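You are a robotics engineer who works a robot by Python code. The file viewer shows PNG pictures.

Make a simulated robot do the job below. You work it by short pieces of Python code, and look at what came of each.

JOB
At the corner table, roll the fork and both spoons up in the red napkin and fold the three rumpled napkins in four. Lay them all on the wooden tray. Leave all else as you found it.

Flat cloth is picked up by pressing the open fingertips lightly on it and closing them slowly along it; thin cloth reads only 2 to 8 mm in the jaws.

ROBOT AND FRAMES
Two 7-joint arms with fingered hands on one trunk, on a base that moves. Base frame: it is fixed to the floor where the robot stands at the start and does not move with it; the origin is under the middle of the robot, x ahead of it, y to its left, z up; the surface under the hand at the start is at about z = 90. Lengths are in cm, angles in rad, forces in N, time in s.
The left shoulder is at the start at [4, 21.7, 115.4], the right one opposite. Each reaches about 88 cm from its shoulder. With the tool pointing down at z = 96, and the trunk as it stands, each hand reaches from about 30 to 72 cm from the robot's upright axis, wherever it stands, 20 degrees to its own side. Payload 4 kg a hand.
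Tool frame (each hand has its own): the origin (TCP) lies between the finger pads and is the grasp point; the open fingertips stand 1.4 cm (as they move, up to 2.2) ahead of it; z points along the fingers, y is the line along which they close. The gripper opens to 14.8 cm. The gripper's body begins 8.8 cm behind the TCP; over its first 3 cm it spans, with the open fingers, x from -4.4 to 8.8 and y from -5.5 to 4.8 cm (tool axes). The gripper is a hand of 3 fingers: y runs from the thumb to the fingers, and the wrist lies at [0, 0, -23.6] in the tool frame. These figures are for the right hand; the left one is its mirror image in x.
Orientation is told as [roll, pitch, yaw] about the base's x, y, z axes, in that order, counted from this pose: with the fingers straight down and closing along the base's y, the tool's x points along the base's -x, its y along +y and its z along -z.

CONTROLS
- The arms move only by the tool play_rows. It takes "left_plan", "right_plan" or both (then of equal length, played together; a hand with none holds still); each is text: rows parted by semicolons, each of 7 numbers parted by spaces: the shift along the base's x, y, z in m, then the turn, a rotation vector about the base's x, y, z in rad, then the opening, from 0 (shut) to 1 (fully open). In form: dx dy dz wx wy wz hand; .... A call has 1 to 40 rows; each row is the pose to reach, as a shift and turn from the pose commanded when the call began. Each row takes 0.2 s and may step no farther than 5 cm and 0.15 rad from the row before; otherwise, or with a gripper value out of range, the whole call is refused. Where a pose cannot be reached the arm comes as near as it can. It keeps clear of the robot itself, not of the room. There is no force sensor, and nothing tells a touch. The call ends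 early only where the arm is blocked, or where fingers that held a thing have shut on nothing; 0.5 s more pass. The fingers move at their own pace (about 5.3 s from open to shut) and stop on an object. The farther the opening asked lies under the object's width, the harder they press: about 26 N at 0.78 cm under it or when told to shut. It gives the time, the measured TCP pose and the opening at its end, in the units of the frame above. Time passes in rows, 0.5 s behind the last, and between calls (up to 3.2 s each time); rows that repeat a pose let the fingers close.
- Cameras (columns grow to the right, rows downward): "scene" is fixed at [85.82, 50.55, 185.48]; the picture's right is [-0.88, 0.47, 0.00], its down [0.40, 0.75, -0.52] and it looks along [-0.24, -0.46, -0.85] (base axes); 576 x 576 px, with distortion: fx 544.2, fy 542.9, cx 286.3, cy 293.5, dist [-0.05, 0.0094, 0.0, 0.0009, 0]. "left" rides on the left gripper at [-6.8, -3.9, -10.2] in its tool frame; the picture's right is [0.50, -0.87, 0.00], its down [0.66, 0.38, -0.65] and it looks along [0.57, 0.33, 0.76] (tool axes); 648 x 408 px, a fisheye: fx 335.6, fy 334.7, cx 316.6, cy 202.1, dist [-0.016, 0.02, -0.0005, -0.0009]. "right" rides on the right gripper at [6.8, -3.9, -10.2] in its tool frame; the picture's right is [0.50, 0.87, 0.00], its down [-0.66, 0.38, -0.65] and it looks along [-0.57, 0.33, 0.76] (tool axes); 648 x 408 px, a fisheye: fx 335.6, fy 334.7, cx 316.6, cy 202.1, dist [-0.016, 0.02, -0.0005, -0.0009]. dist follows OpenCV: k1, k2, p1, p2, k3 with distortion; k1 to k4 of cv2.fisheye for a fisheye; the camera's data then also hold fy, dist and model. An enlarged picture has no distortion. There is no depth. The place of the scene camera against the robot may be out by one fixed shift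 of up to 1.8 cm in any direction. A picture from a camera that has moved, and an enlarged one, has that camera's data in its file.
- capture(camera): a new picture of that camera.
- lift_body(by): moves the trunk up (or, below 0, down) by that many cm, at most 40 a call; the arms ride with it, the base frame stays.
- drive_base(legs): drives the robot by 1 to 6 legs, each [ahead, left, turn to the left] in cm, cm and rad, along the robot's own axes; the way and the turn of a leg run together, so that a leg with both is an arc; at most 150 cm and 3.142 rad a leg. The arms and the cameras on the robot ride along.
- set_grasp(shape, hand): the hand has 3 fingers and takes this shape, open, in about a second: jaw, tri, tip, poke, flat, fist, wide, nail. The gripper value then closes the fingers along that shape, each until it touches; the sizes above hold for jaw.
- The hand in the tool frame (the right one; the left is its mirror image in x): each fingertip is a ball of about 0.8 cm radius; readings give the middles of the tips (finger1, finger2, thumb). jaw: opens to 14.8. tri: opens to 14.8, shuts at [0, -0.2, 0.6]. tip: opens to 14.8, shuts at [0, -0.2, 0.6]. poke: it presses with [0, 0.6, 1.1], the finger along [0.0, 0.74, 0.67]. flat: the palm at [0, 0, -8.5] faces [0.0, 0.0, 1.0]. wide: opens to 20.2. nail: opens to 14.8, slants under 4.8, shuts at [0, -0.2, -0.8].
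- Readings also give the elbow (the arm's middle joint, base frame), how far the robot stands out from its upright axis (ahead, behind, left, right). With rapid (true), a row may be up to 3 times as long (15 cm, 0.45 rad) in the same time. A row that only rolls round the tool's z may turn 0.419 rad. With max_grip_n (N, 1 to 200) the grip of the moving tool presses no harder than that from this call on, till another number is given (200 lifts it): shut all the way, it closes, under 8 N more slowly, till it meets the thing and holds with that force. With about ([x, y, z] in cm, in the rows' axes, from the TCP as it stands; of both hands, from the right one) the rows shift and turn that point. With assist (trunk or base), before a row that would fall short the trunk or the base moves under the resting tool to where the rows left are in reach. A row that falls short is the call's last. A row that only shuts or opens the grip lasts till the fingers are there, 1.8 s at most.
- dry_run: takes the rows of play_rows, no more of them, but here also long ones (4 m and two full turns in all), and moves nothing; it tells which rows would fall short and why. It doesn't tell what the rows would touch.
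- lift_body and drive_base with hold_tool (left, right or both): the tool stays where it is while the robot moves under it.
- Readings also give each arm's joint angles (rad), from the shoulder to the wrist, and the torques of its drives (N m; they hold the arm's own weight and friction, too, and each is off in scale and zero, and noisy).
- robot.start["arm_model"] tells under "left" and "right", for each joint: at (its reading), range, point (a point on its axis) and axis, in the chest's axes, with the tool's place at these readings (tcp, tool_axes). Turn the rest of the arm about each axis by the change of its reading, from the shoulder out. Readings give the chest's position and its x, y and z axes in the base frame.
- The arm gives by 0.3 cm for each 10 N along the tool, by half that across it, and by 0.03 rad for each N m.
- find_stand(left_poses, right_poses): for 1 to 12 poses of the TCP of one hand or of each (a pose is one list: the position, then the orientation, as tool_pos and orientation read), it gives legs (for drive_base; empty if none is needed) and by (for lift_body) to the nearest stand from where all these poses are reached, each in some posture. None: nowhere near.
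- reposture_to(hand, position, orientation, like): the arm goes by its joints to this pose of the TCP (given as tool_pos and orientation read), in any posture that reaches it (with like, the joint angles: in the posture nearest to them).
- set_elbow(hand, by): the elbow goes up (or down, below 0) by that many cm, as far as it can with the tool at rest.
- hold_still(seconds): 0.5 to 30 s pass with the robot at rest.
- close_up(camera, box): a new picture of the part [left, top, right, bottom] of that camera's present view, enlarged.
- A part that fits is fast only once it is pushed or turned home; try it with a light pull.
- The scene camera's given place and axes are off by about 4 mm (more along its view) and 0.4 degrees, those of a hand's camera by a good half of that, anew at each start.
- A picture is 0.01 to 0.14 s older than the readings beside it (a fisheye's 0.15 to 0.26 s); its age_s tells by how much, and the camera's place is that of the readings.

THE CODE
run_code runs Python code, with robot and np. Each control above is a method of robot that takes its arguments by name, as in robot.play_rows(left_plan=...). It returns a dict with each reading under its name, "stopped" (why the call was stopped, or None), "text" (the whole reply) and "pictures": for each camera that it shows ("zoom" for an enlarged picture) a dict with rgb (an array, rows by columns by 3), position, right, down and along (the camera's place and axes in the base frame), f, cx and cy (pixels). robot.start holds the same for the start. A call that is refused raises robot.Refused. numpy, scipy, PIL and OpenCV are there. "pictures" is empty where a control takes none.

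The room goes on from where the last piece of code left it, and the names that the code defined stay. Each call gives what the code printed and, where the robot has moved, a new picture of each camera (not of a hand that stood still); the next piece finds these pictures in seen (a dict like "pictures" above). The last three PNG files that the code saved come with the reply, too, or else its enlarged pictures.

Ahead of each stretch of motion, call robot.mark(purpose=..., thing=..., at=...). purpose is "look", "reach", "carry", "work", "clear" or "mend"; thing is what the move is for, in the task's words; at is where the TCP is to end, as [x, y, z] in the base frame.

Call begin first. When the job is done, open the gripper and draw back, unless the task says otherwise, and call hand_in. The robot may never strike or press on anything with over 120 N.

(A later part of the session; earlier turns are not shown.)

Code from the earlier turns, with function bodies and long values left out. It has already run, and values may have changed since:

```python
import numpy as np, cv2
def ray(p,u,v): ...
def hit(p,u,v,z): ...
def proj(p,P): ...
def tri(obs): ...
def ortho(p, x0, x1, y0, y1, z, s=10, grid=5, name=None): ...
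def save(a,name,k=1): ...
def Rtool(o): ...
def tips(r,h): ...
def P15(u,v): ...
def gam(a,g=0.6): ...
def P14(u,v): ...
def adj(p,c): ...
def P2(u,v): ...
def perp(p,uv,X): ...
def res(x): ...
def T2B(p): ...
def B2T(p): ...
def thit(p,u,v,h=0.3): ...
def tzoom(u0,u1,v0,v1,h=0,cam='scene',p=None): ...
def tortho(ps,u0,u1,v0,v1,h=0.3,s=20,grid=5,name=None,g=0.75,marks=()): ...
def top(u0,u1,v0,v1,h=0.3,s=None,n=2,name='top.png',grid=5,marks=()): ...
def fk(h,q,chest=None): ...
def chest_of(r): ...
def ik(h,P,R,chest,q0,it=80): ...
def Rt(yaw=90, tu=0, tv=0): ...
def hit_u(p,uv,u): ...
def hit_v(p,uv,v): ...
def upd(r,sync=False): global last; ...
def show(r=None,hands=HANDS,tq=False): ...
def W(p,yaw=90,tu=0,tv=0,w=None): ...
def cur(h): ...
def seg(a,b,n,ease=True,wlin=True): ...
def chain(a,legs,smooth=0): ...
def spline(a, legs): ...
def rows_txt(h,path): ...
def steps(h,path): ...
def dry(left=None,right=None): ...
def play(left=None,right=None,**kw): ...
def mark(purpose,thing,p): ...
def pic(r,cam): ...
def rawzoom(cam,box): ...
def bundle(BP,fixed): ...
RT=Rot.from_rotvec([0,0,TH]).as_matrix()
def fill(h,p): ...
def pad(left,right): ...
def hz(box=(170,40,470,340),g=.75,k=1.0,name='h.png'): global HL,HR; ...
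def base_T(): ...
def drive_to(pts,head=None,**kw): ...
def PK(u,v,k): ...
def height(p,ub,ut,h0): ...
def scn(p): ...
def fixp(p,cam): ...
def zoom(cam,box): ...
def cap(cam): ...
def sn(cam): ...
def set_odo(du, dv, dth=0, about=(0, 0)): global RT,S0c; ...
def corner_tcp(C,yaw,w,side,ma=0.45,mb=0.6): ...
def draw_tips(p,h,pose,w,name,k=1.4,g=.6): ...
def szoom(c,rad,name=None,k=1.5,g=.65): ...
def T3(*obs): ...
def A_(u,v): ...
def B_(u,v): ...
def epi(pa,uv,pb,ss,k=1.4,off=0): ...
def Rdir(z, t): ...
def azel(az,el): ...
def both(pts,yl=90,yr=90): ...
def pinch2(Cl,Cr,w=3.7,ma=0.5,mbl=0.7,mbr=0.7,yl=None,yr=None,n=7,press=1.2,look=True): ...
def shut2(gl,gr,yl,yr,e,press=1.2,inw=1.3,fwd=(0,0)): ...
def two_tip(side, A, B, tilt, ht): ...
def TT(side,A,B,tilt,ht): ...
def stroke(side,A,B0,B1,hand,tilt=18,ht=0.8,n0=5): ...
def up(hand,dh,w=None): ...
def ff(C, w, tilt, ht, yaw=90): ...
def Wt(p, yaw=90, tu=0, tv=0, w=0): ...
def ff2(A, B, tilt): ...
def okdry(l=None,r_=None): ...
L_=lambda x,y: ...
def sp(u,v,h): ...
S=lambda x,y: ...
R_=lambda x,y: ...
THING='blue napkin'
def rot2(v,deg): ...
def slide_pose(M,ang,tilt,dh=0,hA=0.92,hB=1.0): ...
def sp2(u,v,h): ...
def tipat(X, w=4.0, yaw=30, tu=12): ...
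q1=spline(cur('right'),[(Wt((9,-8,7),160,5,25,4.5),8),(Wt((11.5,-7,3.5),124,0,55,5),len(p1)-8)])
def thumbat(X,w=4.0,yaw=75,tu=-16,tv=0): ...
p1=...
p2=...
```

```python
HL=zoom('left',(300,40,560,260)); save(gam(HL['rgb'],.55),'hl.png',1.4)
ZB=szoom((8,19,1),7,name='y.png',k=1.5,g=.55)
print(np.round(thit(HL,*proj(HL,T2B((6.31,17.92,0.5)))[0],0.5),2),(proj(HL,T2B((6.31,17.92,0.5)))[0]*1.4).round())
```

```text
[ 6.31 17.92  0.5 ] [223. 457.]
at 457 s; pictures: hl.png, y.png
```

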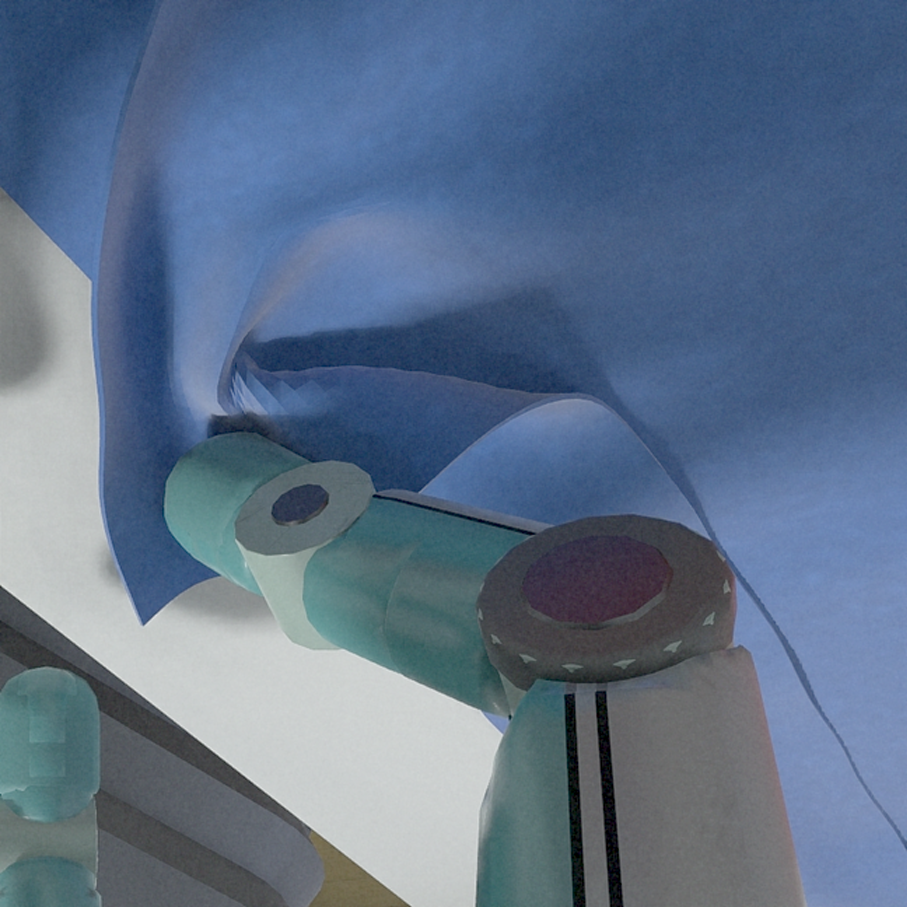

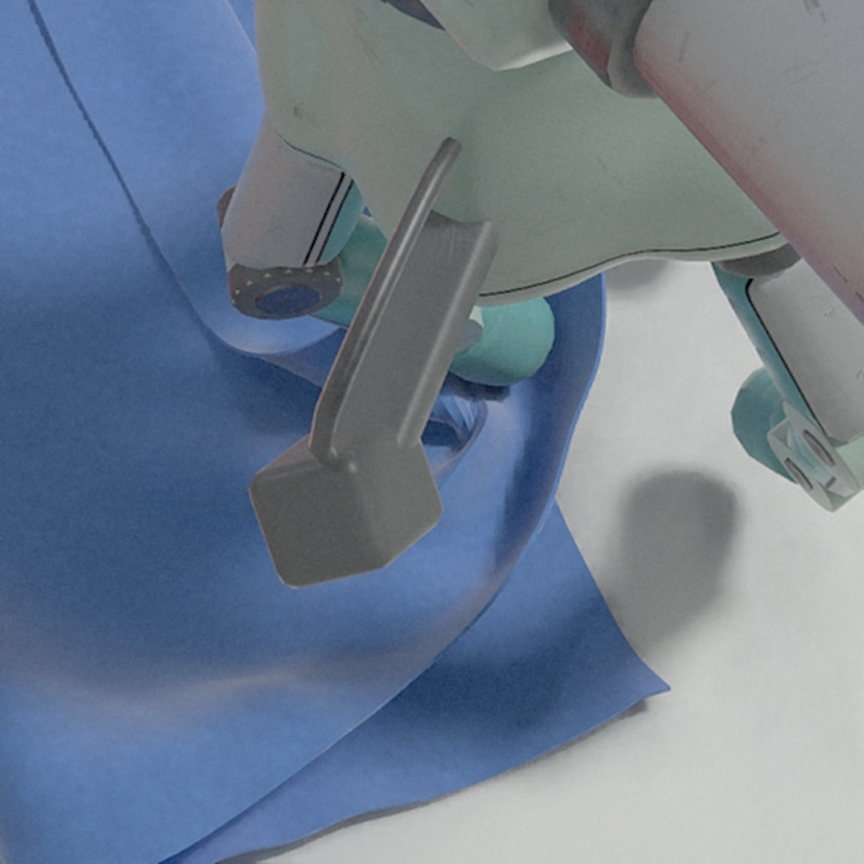

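```python
p2=spline(cur('left'),[(thumbat((5.5,18.6,1.05),tu=-20),2),(thumbat((5.2,20.8,0.8),tu=-20),3),(thumbat((5.3,23.3,0.8),tu=-20),4)])
if okdry(p2):
    r=play(left=p2); show(hands=('left',))
    top(-1,23,-8,28,0.5,n=3,name='top.png',grid=2); hz((100,0,540,408),g=.6)
```

```text
left 9 rows, max step 0.83 cm 0.000 rad
every row is in reach
left fingertips at the last pose, as now bent (base frame): [[37.7, 20.8, 92.1], [35.8, 16.4, 92.5], [40.4, 17.0, 90.9]]
t 458.9 stopped: None base [2.93, 2.11, 0.001] chest z 115.32
  left tcp [ 3.03 24.04  2.31] err [0.07 0.01 0.02] rot 0.005 w 3.99 tips [[2.07, 26.77, 2.01], [0.92, 22.14, 2.39], [5.34, 23.3, 0.81]]
     q [1.59, 0.65, -1.61, 2.04, -1.93, 2.03, 0.3] elb [-1. 49. 26.]
at 459 s; pictures: scene, left, top.png, h.png
```

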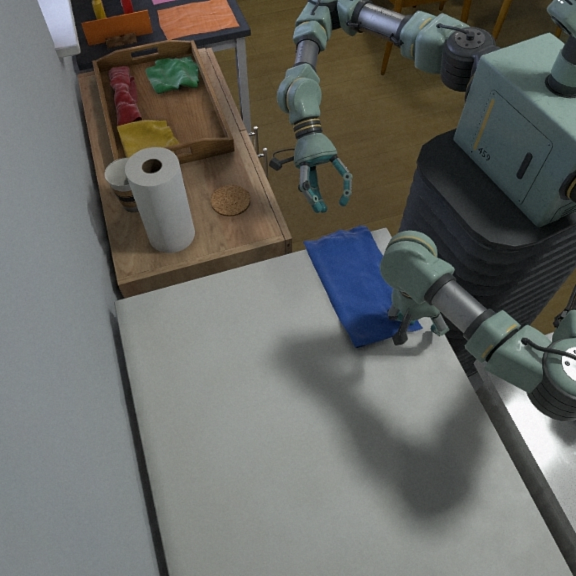

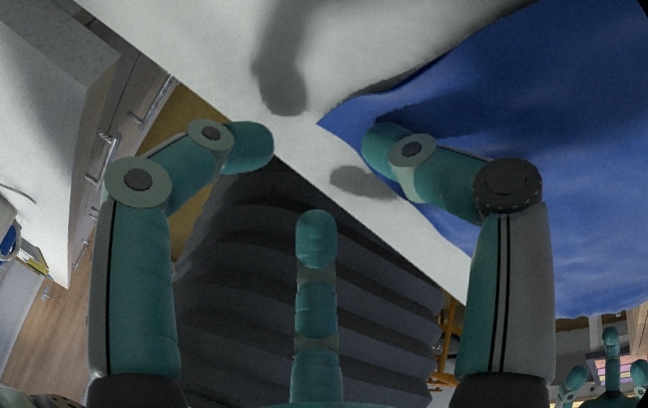

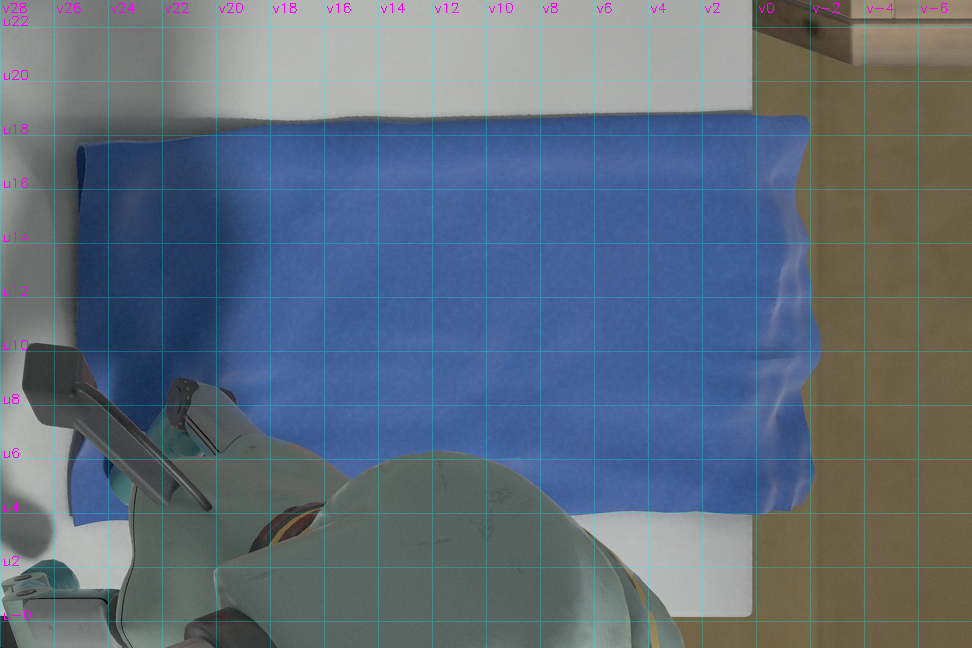

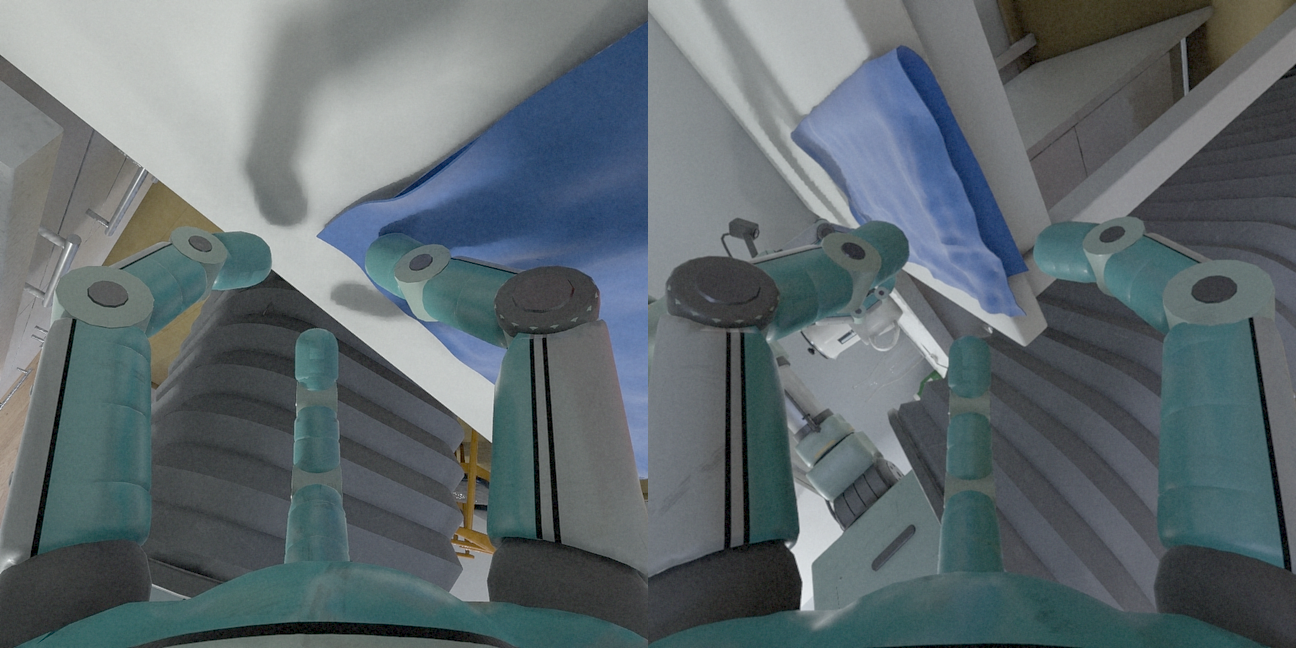

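```python
HR=zoom('right',(240,10,440,210)); save(gam(HR['rgb'],.55),'hr.png',1.4)
ZB=szoom((11,-1,0),8,name='y.png',k=1.4,g=.55)
print(B2T(HR['position']))
```

```text
[ 18.34503891 -17.5759635    6.94226377]
at 459 s; pictures: hr.png, y.png
```

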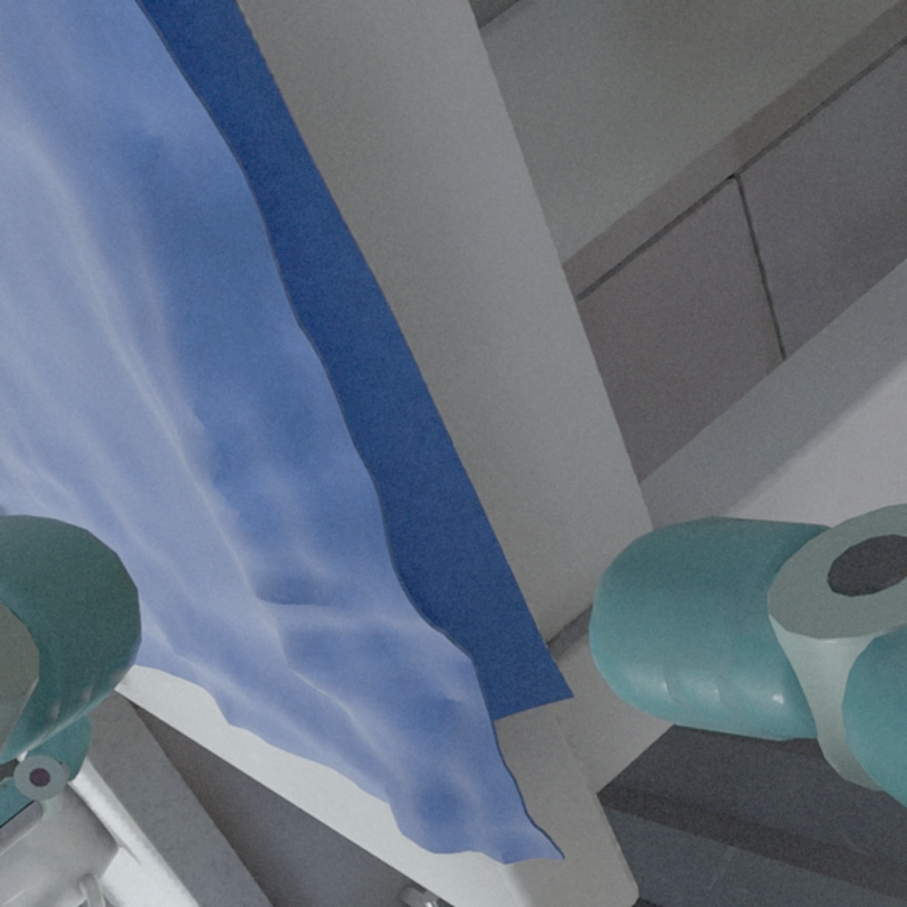

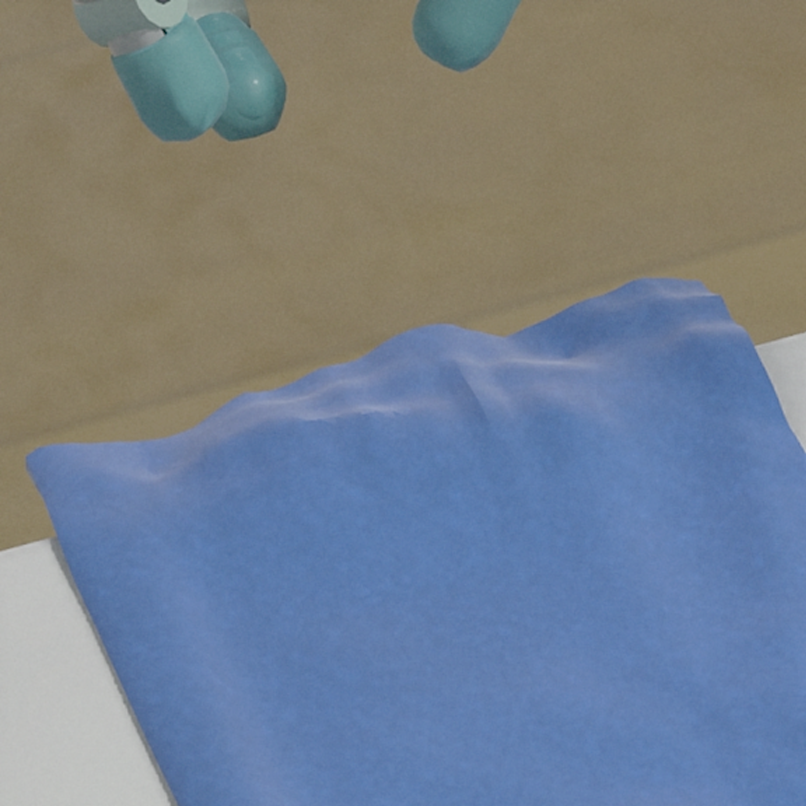

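```python
print('bottom corner',[np.round(hit_u(HR,PK(572,696,1.4),uu),2) for uu in (6.3,6.6,6.9)])
print('top corner',[np.round(hit_u(HR,PK(563,857,1.4),uu),2) for uu in (3.9,4.2)], T3((HR,*PK(563,857,1.4)),(ZB,*PK(722,297,1.4))))
for px in [(320,175),(400,325),(455,445),(510,570)]:
    print('bottom',px,[np.round(hit_v(HR,PK(*px,1.4),vv),1) for vv in (-1.0,-1.6,-2.2)])
for px in [(265,230),(335,390),(385,530)]:
    print('top',px,[np.round(hit_v(HR,PK(*px,1.4),vv),1) for vv in (-2.2,-2.8)])
print('table lower edge',np.round(hit_v(HR,PK(600,360,1.4),0),1))
```

```text
bottom corner [array([ 6.3 , -1.96, -1.9 ]), array([ 6.6 , -2.35, -1.68]), array([ 6.9 , -2.74, -1.46])]
top corner [array([ 3.9 , -2.1 , -0.41]), array([ 4.2 , -2.42, -0.26])] (array([ 3.65, -1.87, -0.51]), array([0.03, 0.03]))
bottom (320, 175) [array([14.8, -1. , -2.1]), array([15. , -1.6, -1.8]), array([15.1, -2.2, -1.5])]
bottom (400, 325) [array([12.6, -1. , -2.3]), array([12.8, -1.6, -2. ]), array([13. , -2.2, -1.6])]
bottom (455, 445) [array([10.6, -1. , -2.3]), array([10.9, -1.6, -2. ]), array([11.2, -2.2, -1.7])]
bottom (510, 570) [array([ 8.3, -1. , -2.3]), array([ 8.7, -1.6, -2. ]), array([ 9.1, -2.2, -1.7])]
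top (265, 230) [array([15. , -2.2, -0.5]), array([15.1, -2.8, -0.2])]
top (335, 390) [array([12.9, -2.2, -0.4]), array([13.1, -2.8, -0.1])]
top (385, 530) [array([10.9, -2.2, -0.1]), array([11.2, -2.8,  0.2])]
table lower edge [ 9.7  0.  -6. ]
at 459 s; pictures: none, as the robot has not moved
```

```python
mark('reach',THING,(11.8,-1.3,1.1))
pr=spline(cur('right'),[(Wt((11.8,-3.2,0.5),122,0,65,6.2),6),(Wt((11.8,0.25,0.45),122,0,65,6.2),5)])
pl=spline(cur('left'),[(up('left',3),3),(W((8,34,20),90,0,0,4),8)])
if okdry(pl,pr):
    r=play(pl,pr); show()
    HR=zoom('right',(160,30,480,350)); save(gam(HR['rgb'],.55),'hr.png',1.4)
    top(-1,23,-8,28,0.5,n=3,name='top.png',grid=2)
```

```text
left 11 rows, max step 3.32 cm 0.054 rad
right 11 rows, max step 0.98 cm 0.030 rad
every row is in reach
left fingertips at the last pose, as now bent (base frame): [[43.8, 29.7, 109.5], [43.0, 25.0, 109.5], [47.5, 26.6, 109.5]]
right fingertips at the last pose, as now bent (base frame): [[42.9, -8.2, 87.5], [40.4, -5.7, 92.0], [45.9, -6.5, 92.2]]
t 462.6 stopped: None base [2.93, 2.11, 0.001] chest z 115.28
  left tcp [ 8.08 34.02 19.98] err [ 0.08  0.02 -0.02] rot 0.003 w 4.08 tips [[6.62, 36.45, 19.36], [6.63, 31.66, 19.34], [10.86, 33.95, 19.47]]
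     q [2.03, 0.87, -1.57, 1.95, -1.96, 2.23, 0.16] elb [-10.  54.  37.] 
  right tcp [11.71 -0.25  0.71] err [-0.09  0.05  0.01] rot 0.003 w 6.12 tips [[11.79, -1.34, -3.15], [8.35, 0.99, 2.21], [15.06, 1.17, 2.42]]
     q [1.24, 1.12, -1.68, 2.15, -1.05, 0.41, -0.18] elb [  0. -46.  19.]
at 463 s; pictures: scene, right, left, hr.png, top.png
```

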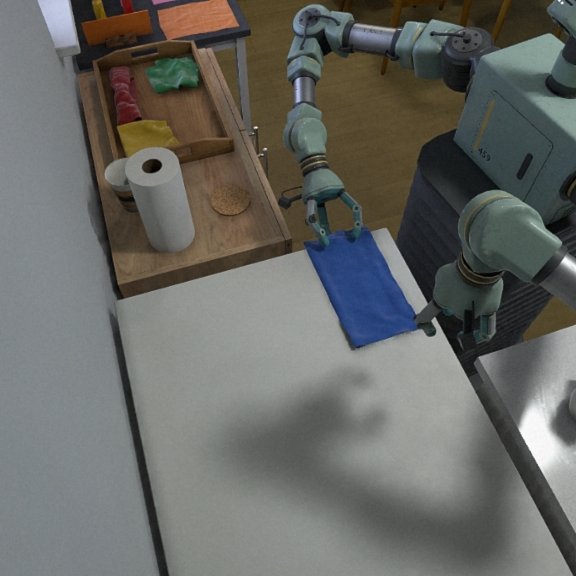

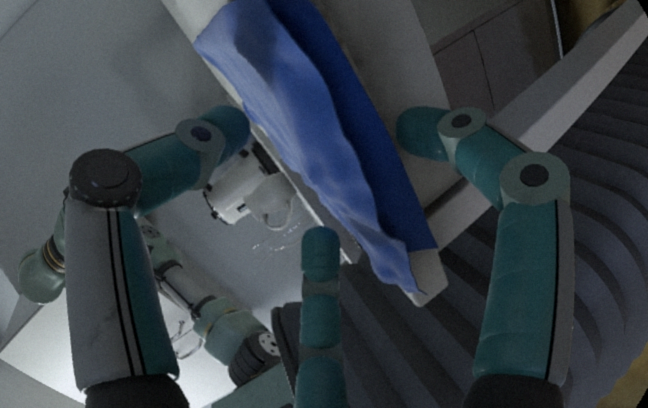

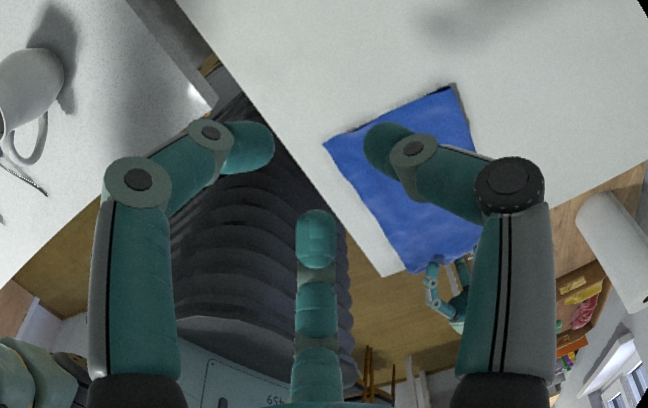

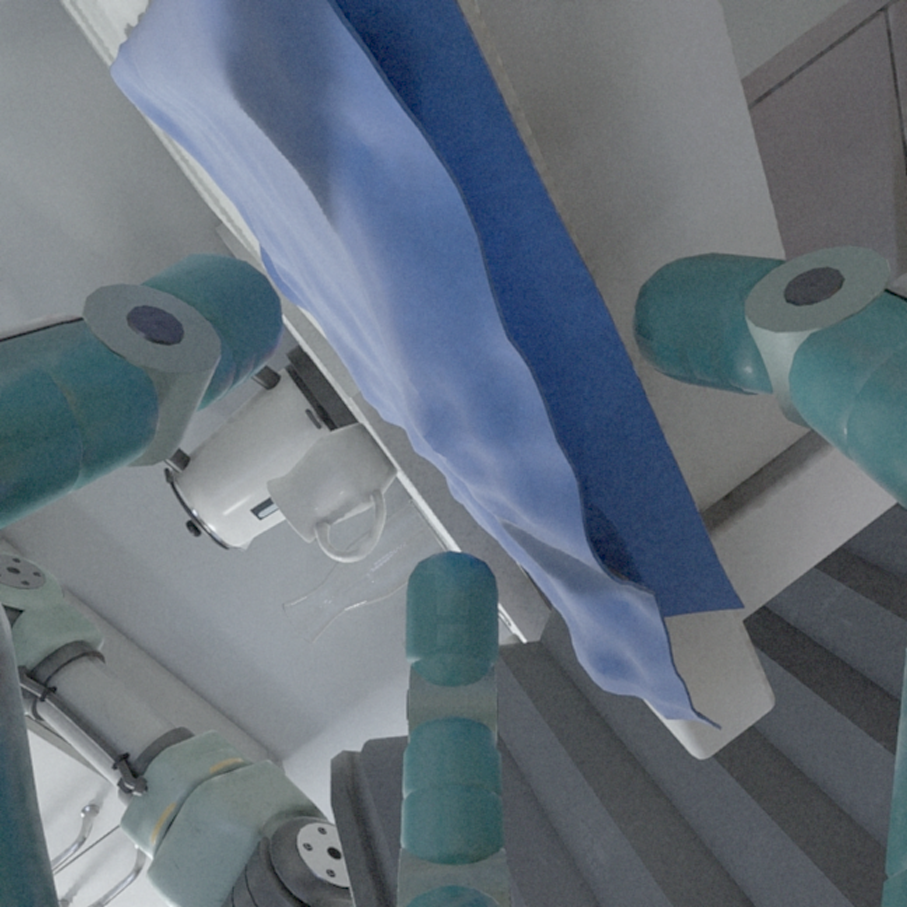

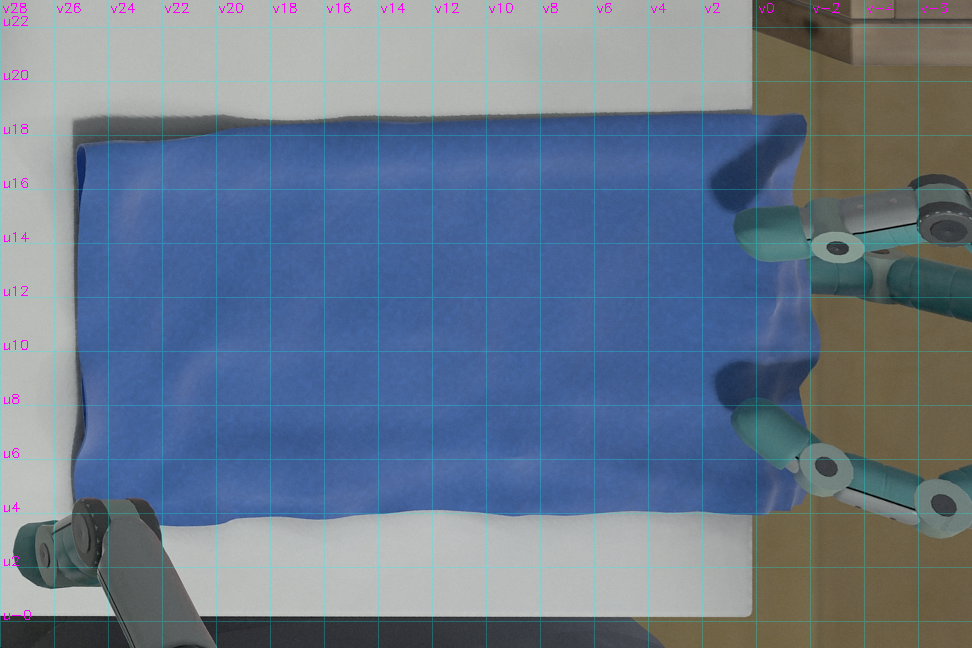

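```python
a=cur('right'); b=Wt((11.8,-0.8,0.8),122,0,65,0)
pr=[(a[0]+(b[0]-a[0])*min(1,s),b[1],0) for s in np.arange(1,13)/9]
r=play(right=pr,max_grip_n=7); show(hands=('right',),tq=True)
HR=zoom('right',(200,40,440,280)); save(gam(HR['rgb'],.55),'hr.png',1.4)
```

```text
t 465.5 stopped: None base [2.93, 2.11, 0.001] chest z 115.28
  right tcp [11.76 -1.37  1.05] err [-0.04 -0.03 -0.  ] rot 0.003 w 0.0 tips [[11.71, -1.14, -0.3], [11.14, -0.4, 0.94], [12.36, -0.49, 1.14]]
     q [1.23, 1.14, -1.65, 2.15, -1.03, 0.45, -0.23] elb [ -0. -47.  19.] ('tq', [8.23, 4.66, 7.86, 3.29, 0.07, -0.44, -0.05])
at 466 s; pictures: scene, right, hr.png
```

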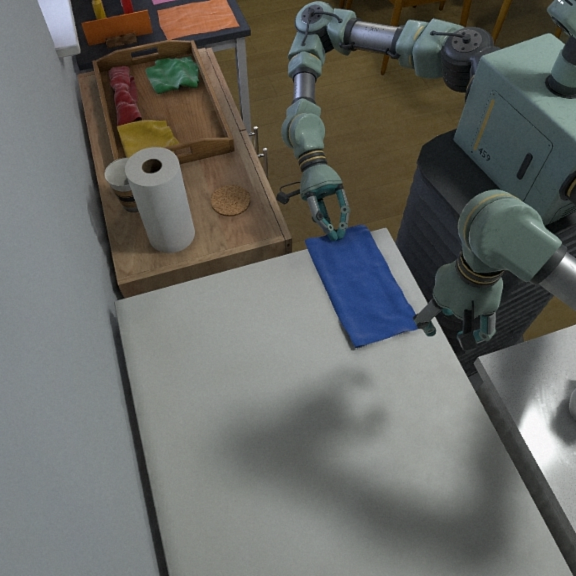

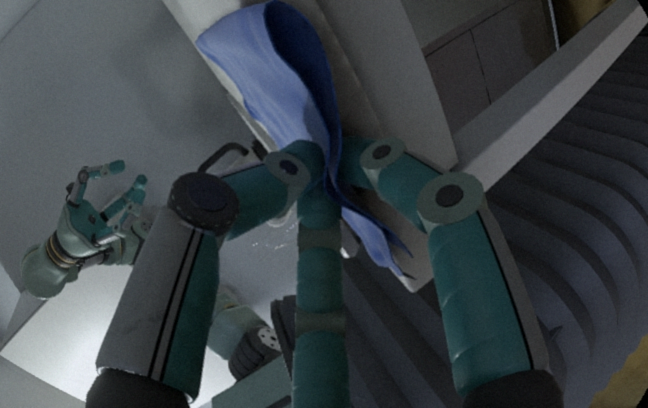

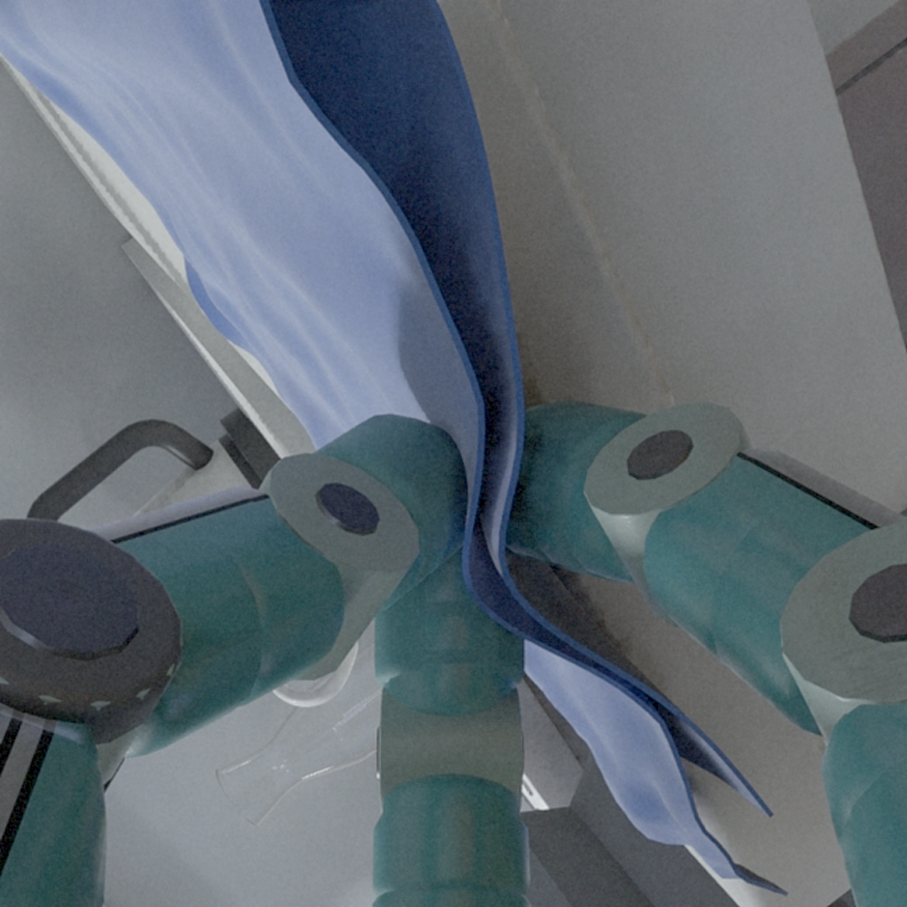

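```python
import inspect
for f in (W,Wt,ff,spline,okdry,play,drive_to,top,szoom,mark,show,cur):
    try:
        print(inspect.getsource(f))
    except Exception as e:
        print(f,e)
print(cur('right'))
show(hands=('right','left'))
```

```text
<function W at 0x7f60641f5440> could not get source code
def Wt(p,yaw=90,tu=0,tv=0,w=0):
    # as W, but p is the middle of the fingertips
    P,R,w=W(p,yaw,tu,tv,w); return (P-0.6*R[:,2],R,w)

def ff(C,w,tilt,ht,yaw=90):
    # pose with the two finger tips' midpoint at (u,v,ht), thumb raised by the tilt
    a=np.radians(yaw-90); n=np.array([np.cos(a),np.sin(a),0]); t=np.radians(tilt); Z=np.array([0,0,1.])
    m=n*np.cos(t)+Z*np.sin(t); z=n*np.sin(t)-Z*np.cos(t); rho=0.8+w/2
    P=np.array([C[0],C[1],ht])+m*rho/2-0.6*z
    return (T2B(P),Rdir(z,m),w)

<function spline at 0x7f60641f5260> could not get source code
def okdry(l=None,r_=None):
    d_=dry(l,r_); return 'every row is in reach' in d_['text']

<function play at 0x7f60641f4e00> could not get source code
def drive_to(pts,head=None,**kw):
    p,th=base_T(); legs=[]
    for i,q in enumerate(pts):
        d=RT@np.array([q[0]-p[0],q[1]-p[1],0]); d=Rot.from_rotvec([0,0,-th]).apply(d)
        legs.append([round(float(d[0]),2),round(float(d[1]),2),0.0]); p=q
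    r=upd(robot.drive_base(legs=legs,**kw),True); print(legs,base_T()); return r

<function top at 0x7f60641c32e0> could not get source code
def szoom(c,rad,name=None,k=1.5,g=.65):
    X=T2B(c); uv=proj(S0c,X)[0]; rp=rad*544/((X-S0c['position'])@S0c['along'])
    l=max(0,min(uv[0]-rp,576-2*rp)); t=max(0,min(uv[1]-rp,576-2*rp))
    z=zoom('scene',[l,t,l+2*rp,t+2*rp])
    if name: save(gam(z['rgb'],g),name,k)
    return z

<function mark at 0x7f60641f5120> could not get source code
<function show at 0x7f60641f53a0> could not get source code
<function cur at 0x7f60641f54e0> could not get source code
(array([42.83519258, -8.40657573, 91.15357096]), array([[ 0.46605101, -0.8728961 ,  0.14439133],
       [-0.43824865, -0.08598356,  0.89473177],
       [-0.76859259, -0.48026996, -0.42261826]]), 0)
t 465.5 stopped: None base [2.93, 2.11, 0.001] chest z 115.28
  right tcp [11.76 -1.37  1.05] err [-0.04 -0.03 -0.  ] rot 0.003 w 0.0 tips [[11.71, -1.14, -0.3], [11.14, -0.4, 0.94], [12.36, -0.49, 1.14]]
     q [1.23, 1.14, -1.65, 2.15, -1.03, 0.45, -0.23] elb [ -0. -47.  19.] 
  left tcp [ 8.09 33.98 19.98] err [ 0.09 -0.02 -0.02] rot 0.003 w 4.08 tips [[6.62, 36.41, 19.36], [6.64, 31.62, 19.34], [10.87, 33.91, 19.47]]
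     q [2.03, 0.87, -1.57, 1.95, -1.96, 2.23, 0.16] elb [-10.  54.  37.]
at 466 s; pictures: none, as the robot has not moved
```

```python
pl=spline(cur('right'),[(Wt((11.7,0.8,6),122,0,50,0),4),(Wt((11.5,7,16),120,3,25,0),5),(Wt((11.5,11,25),108,6,6,0),5),(Wt((12,10,31),90,10,0,0),4)])
ok=okdry(None,pl); print(ok)
if ok:
    mark('carry',THING,(12,10,31))
    r=play(right=pl,max_grip_n=7)
    show(hands=('right',))
    szoom((11,10,15),26,name='blue_hang')
```

```text
right 18 rows, max step 2.64 cm 0.088 rad
every row is in reach
right fingertips at the last pose, as now bent (base frame): [[44.1, 2.0, 120.8], [44.7, 3.4, 120.9], [45.5, 2.7, 121.0]]
True
t 471.4 stopped: None base [2.93, 2.11, 0.001] chest z 115.29
  right tcp [11.87 10.06 31.64] err [-0.03  0.06  0.05] rot 0.005 w 0.0 tips [[11.38, 9.13, 30.76], [11.68, 10.65, 30.66], [12.61, 10.1, 30.96]]
     q [2.56, 0.14, -1.95, 1.58, -1.3, 1.73, 0.83] elb [ -1. -17.  55.] 
Traceback (most recent call last):
  File "code173", line 7, in <module>
    szoom((11,10,15),26,name='blue_hang')
    ~~~~~^^^^^^^^^^^^^^^^^^^^^^^^^^^^^^^^
  File "code65", line 11, in szoom
    if name: save(gam(z['rgb'],g),name,k)
             ~~~~^^^^^^^^^^^^^^^^^^^^^^^^
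ValueError: unknown file extension:
at 472 s; pictures: scene, right, 848_zoom.png
```

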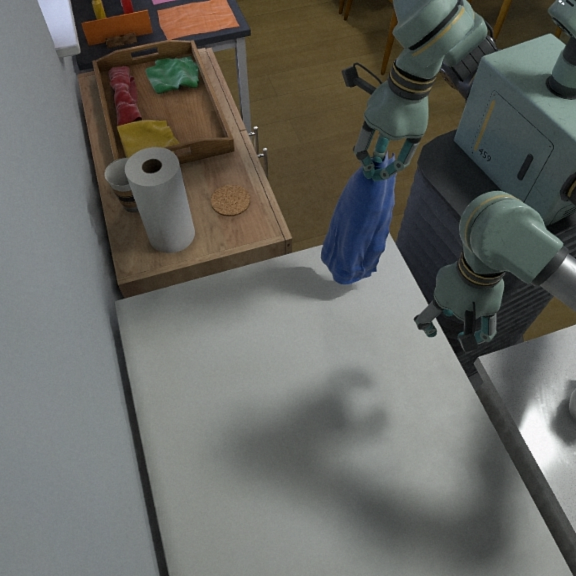

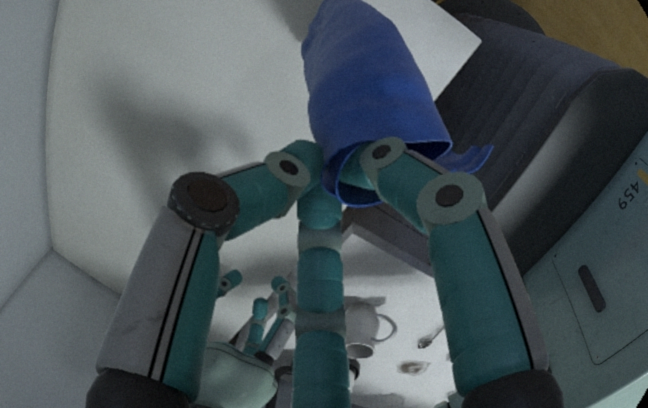

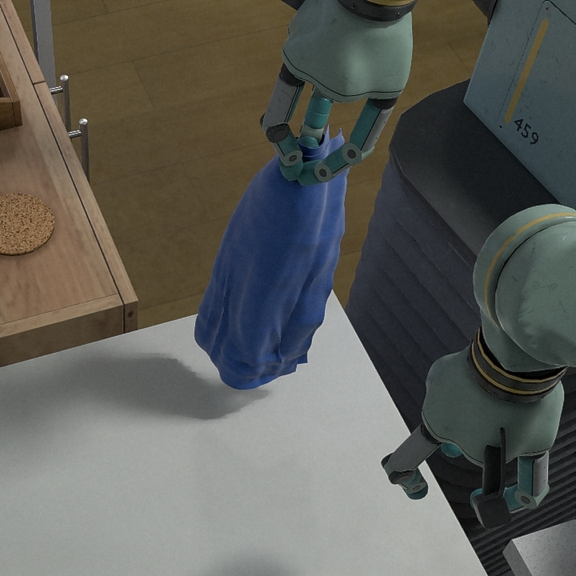

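```python
z=szoom((11,10,9),13,name='blue_hang.png')
zb=z
import builtins
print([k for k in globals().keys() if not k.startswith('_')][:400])
p=seen['right']
save(gam(p['rgb'],.65),'blue_hand.png',1.5)
```

```text
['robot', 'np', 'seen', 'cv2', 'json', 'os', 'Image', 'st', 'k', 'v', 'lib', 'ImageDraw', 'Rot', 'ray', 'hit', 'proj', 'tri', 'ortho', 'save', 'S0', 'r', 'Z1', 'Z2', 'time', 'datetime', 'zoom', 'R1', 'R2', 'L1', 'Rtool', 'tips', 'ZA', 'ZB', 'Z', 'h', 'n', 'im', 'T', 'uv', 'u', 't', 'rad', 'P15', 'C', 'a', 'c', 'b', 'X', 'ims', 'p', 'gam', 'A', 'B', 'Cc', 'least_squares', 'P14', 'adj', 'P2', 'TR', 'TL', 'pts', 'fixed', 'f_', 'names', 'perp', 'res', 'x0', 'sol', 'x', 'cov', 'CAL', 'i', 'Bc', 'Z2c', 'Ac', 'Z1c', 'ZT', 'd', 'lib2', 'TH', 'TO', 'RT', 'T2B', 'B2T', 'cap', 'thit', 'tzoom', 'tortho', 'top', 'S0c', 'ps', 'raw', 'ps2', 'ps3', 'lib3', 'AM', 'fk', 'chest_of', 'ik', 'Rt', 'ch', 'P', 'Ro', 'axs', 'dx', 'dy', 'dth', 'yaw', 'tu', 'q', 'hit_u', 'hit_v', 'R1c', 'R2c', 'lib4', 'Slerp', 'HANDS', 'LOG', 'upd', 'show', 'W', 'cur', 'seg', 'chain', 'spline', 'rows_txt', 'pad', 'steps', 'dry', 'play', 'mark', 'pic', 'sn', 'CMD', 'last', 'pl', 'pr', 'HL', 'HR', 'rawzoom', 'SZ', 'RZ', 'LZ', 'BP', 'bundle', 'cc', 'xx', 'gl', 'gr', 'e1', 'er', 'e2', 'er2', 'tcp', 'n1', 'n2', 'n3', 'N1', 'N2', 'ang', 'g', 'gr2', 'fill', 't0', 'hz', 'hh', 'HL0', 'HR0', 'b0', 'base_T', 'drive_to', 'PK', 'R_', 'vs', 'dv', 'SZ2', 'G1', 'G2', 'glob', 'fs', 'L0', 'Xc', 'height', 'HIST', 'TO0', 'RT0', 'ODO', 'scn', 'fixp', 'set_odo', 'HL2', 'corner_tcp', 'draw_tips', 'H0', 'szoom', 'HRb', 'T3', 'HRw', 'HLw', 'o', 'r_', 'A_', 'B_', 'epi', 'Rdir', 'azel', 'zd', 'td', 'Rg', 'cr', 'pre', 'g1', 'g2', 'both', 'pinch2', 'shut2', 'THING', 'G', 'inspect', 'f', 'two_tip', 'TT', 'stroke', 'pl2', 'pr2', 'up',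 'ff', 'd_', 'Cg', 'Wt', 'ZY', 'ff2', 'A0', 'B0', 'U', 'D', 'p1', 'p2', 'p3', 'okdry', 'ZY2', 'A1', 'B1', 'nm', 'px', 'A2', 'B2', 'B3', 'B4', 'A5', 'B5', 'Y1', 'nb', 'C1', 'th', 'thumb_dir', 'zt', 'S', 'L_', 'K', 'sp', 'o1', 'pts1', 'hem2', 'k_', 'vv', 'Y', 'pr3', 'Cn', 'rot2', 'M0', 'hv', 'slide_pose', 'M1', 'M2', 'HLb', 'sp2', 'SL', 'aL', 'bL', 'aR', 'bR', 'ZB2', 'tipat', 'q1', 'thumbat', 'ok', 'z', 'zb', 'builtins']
at 473 s; pictures: blue_hang.png, blue_hand.png
```

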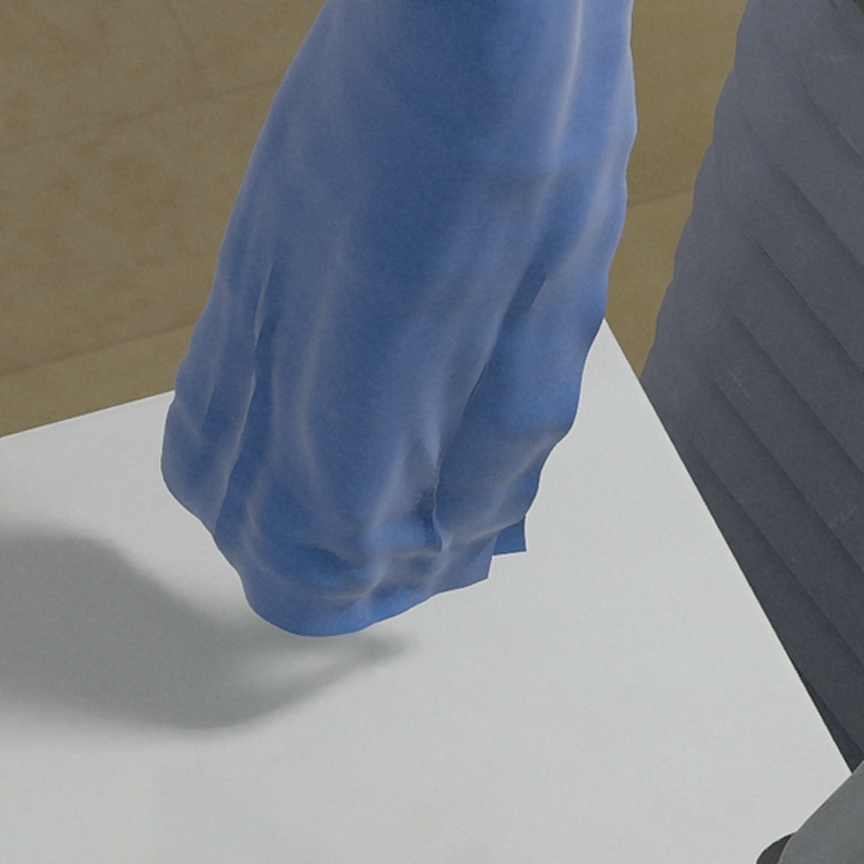

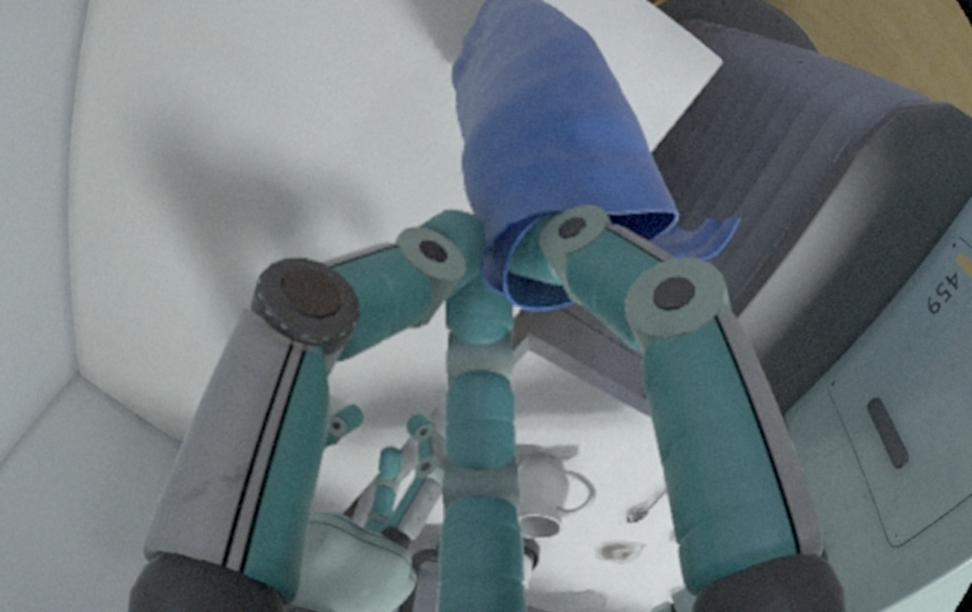

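```python
for hh_ in (4,5,6):
    print(hh_,[np.round(thit(zb,*PK(x,y,1.5),hh_),1).tolist() for x,y in [(165,480),(215,535),(250,605),(320,635),(400,610),(487,578),(525,550)]])
zt=szoom((38,-66,-7),24,name='tray_now.png',k=1.8)
top(18,58,-92,-42,-8.3,n=3,grid=2,name='tray_top.png')
```

```text
4 [[17.7, 5.8, 4.0], [16.9, 8.2, 4.0], [16.8, 11.0, 4.0], [15.2, 12.8, 4.0], [12.5, 12.7, 4.0], [9.5, 12.4, 4.0], [7.9, 11.8, 4.0]]
5 [[18.0, 6.4, 5.0], [17.3, 8.9, 5.0], [17.2, 11.6, 5.0], [15.5, 13.3, 5.0], [12.9, 13.3, 5.0], [9.9, 13.0, 5.0], [8.3, 12.4, 5.0]]
6 [[18.3, 7.0, 6.0], [17.6, 9.5, 6.0], [17.5, 12.2, 6.0], [15.8, 13.9, 6.0], [13.2, 13.8, 6.0], [10.2, 13.6, 6.0], [8.7, 13.0, 6.0]]
at 473 s; pictures: tray_now.png, tray_top.png
```

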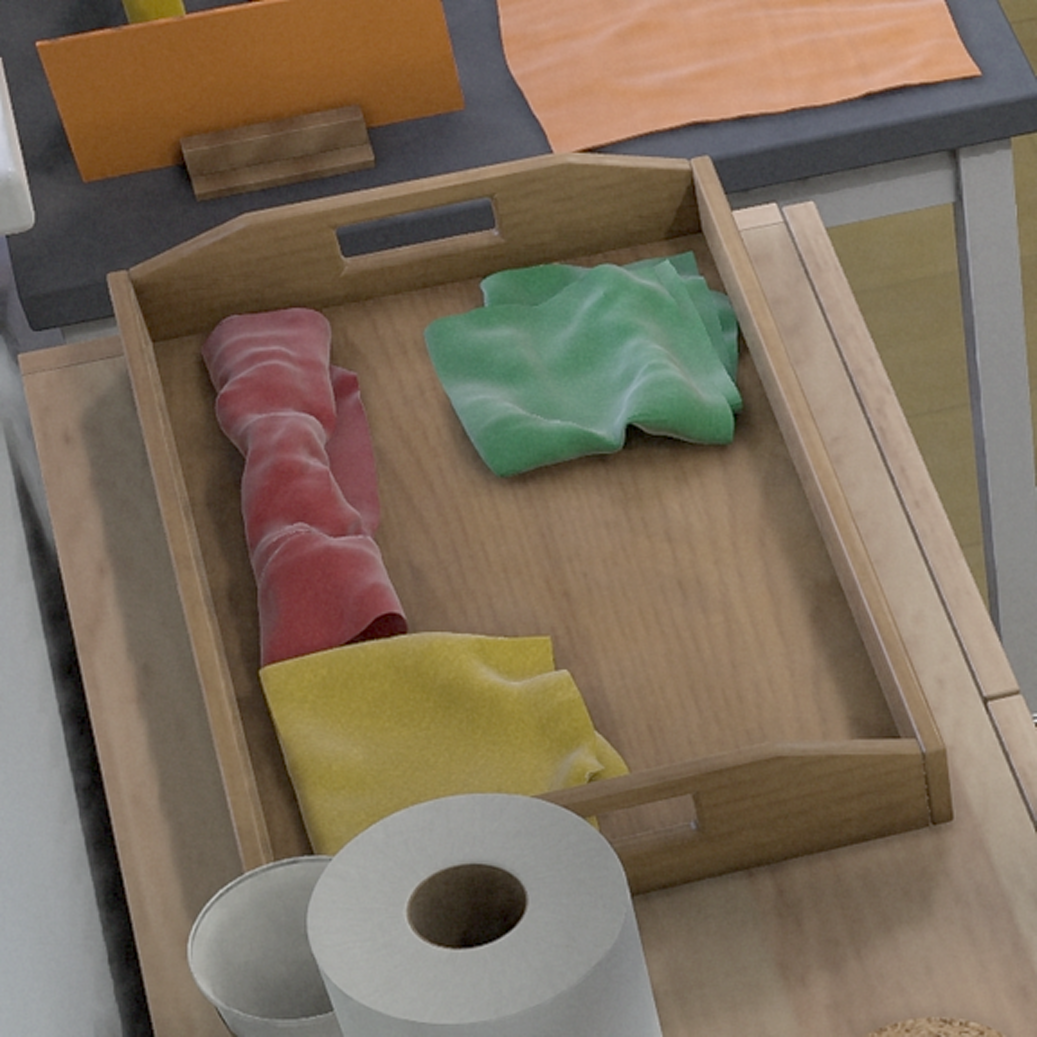

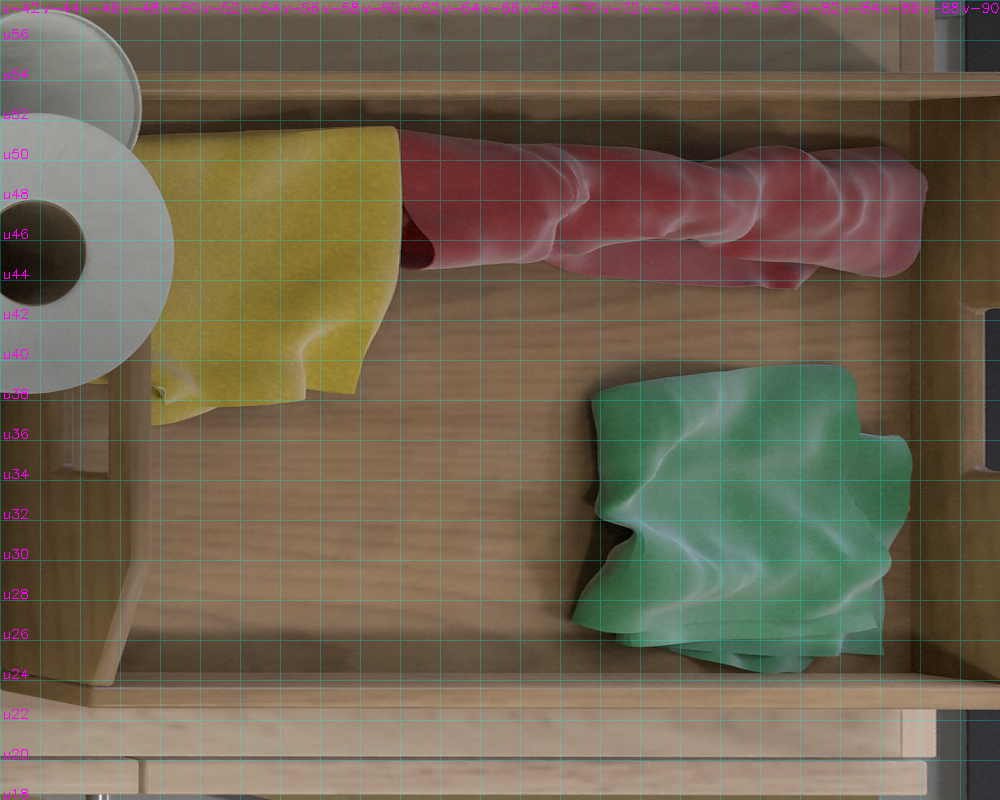

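```python
mark('carry',THING,(23.8,-33.7,31))
r=drive_to([(-30,-19),(-17.5,-41)])
show(hands=('right','left'))
c_=B2T(cur('right')[0]); print(c_)
pl=spline(cur('right'),[(Wt((25.5,-47,28),64,12,0,0),7),(Wt((26.0,-61.5,22.5),42,14,0,0),8)])
print(okdry(None,pl))
```

```text
[[-4.2, -21.28, 0.0], [8.81, -23.72, 0.0]] (array([-17.45978296, -40.94463554]), -0.002)
t 476.8 stopped: None base [7.64, -42.84, -0.002] chest z 115.29
  right tcp [ 23.59 -33.68  31.63] err [0. 0. 0.] rot 0.0 w 0.0 tips [[23.09, -34.61, 30.75], [23.39, -33.09, 30.65], [24.33, -33.64, 30.95]]
     q [2.56, 0.14, -1.95, 1.57, -1.3, 1.73, 0.83] elb [ 11. -61.  55.] 
  left tcp [19.74 -9.6  19.9 ] err [0. 0. 0.] rot 0.0 w 4.08 tips [[18.28, -7.16, 19.27], [18.29, -11.95, 19.26], [22.52, -9.68, 19.39]]
     q [2.03, 0.87, -1.57, 1.95, -1.96, 2.24, 0.16] elb [ 2. 11. 37.] 
[ 23.58747974 -33.6822995   31.63      ]
right 15 rows, max step 2.00 cm 0.065 rad
every row is in reach
right fingertips at the last pose, as now bent (base frame): [[46.3, -70.1, 112.1], [47.7, -69.6, 112.5], [47.7, -70.6, 112.5]]
True
at 477 s; pictures: scene, right, left
```

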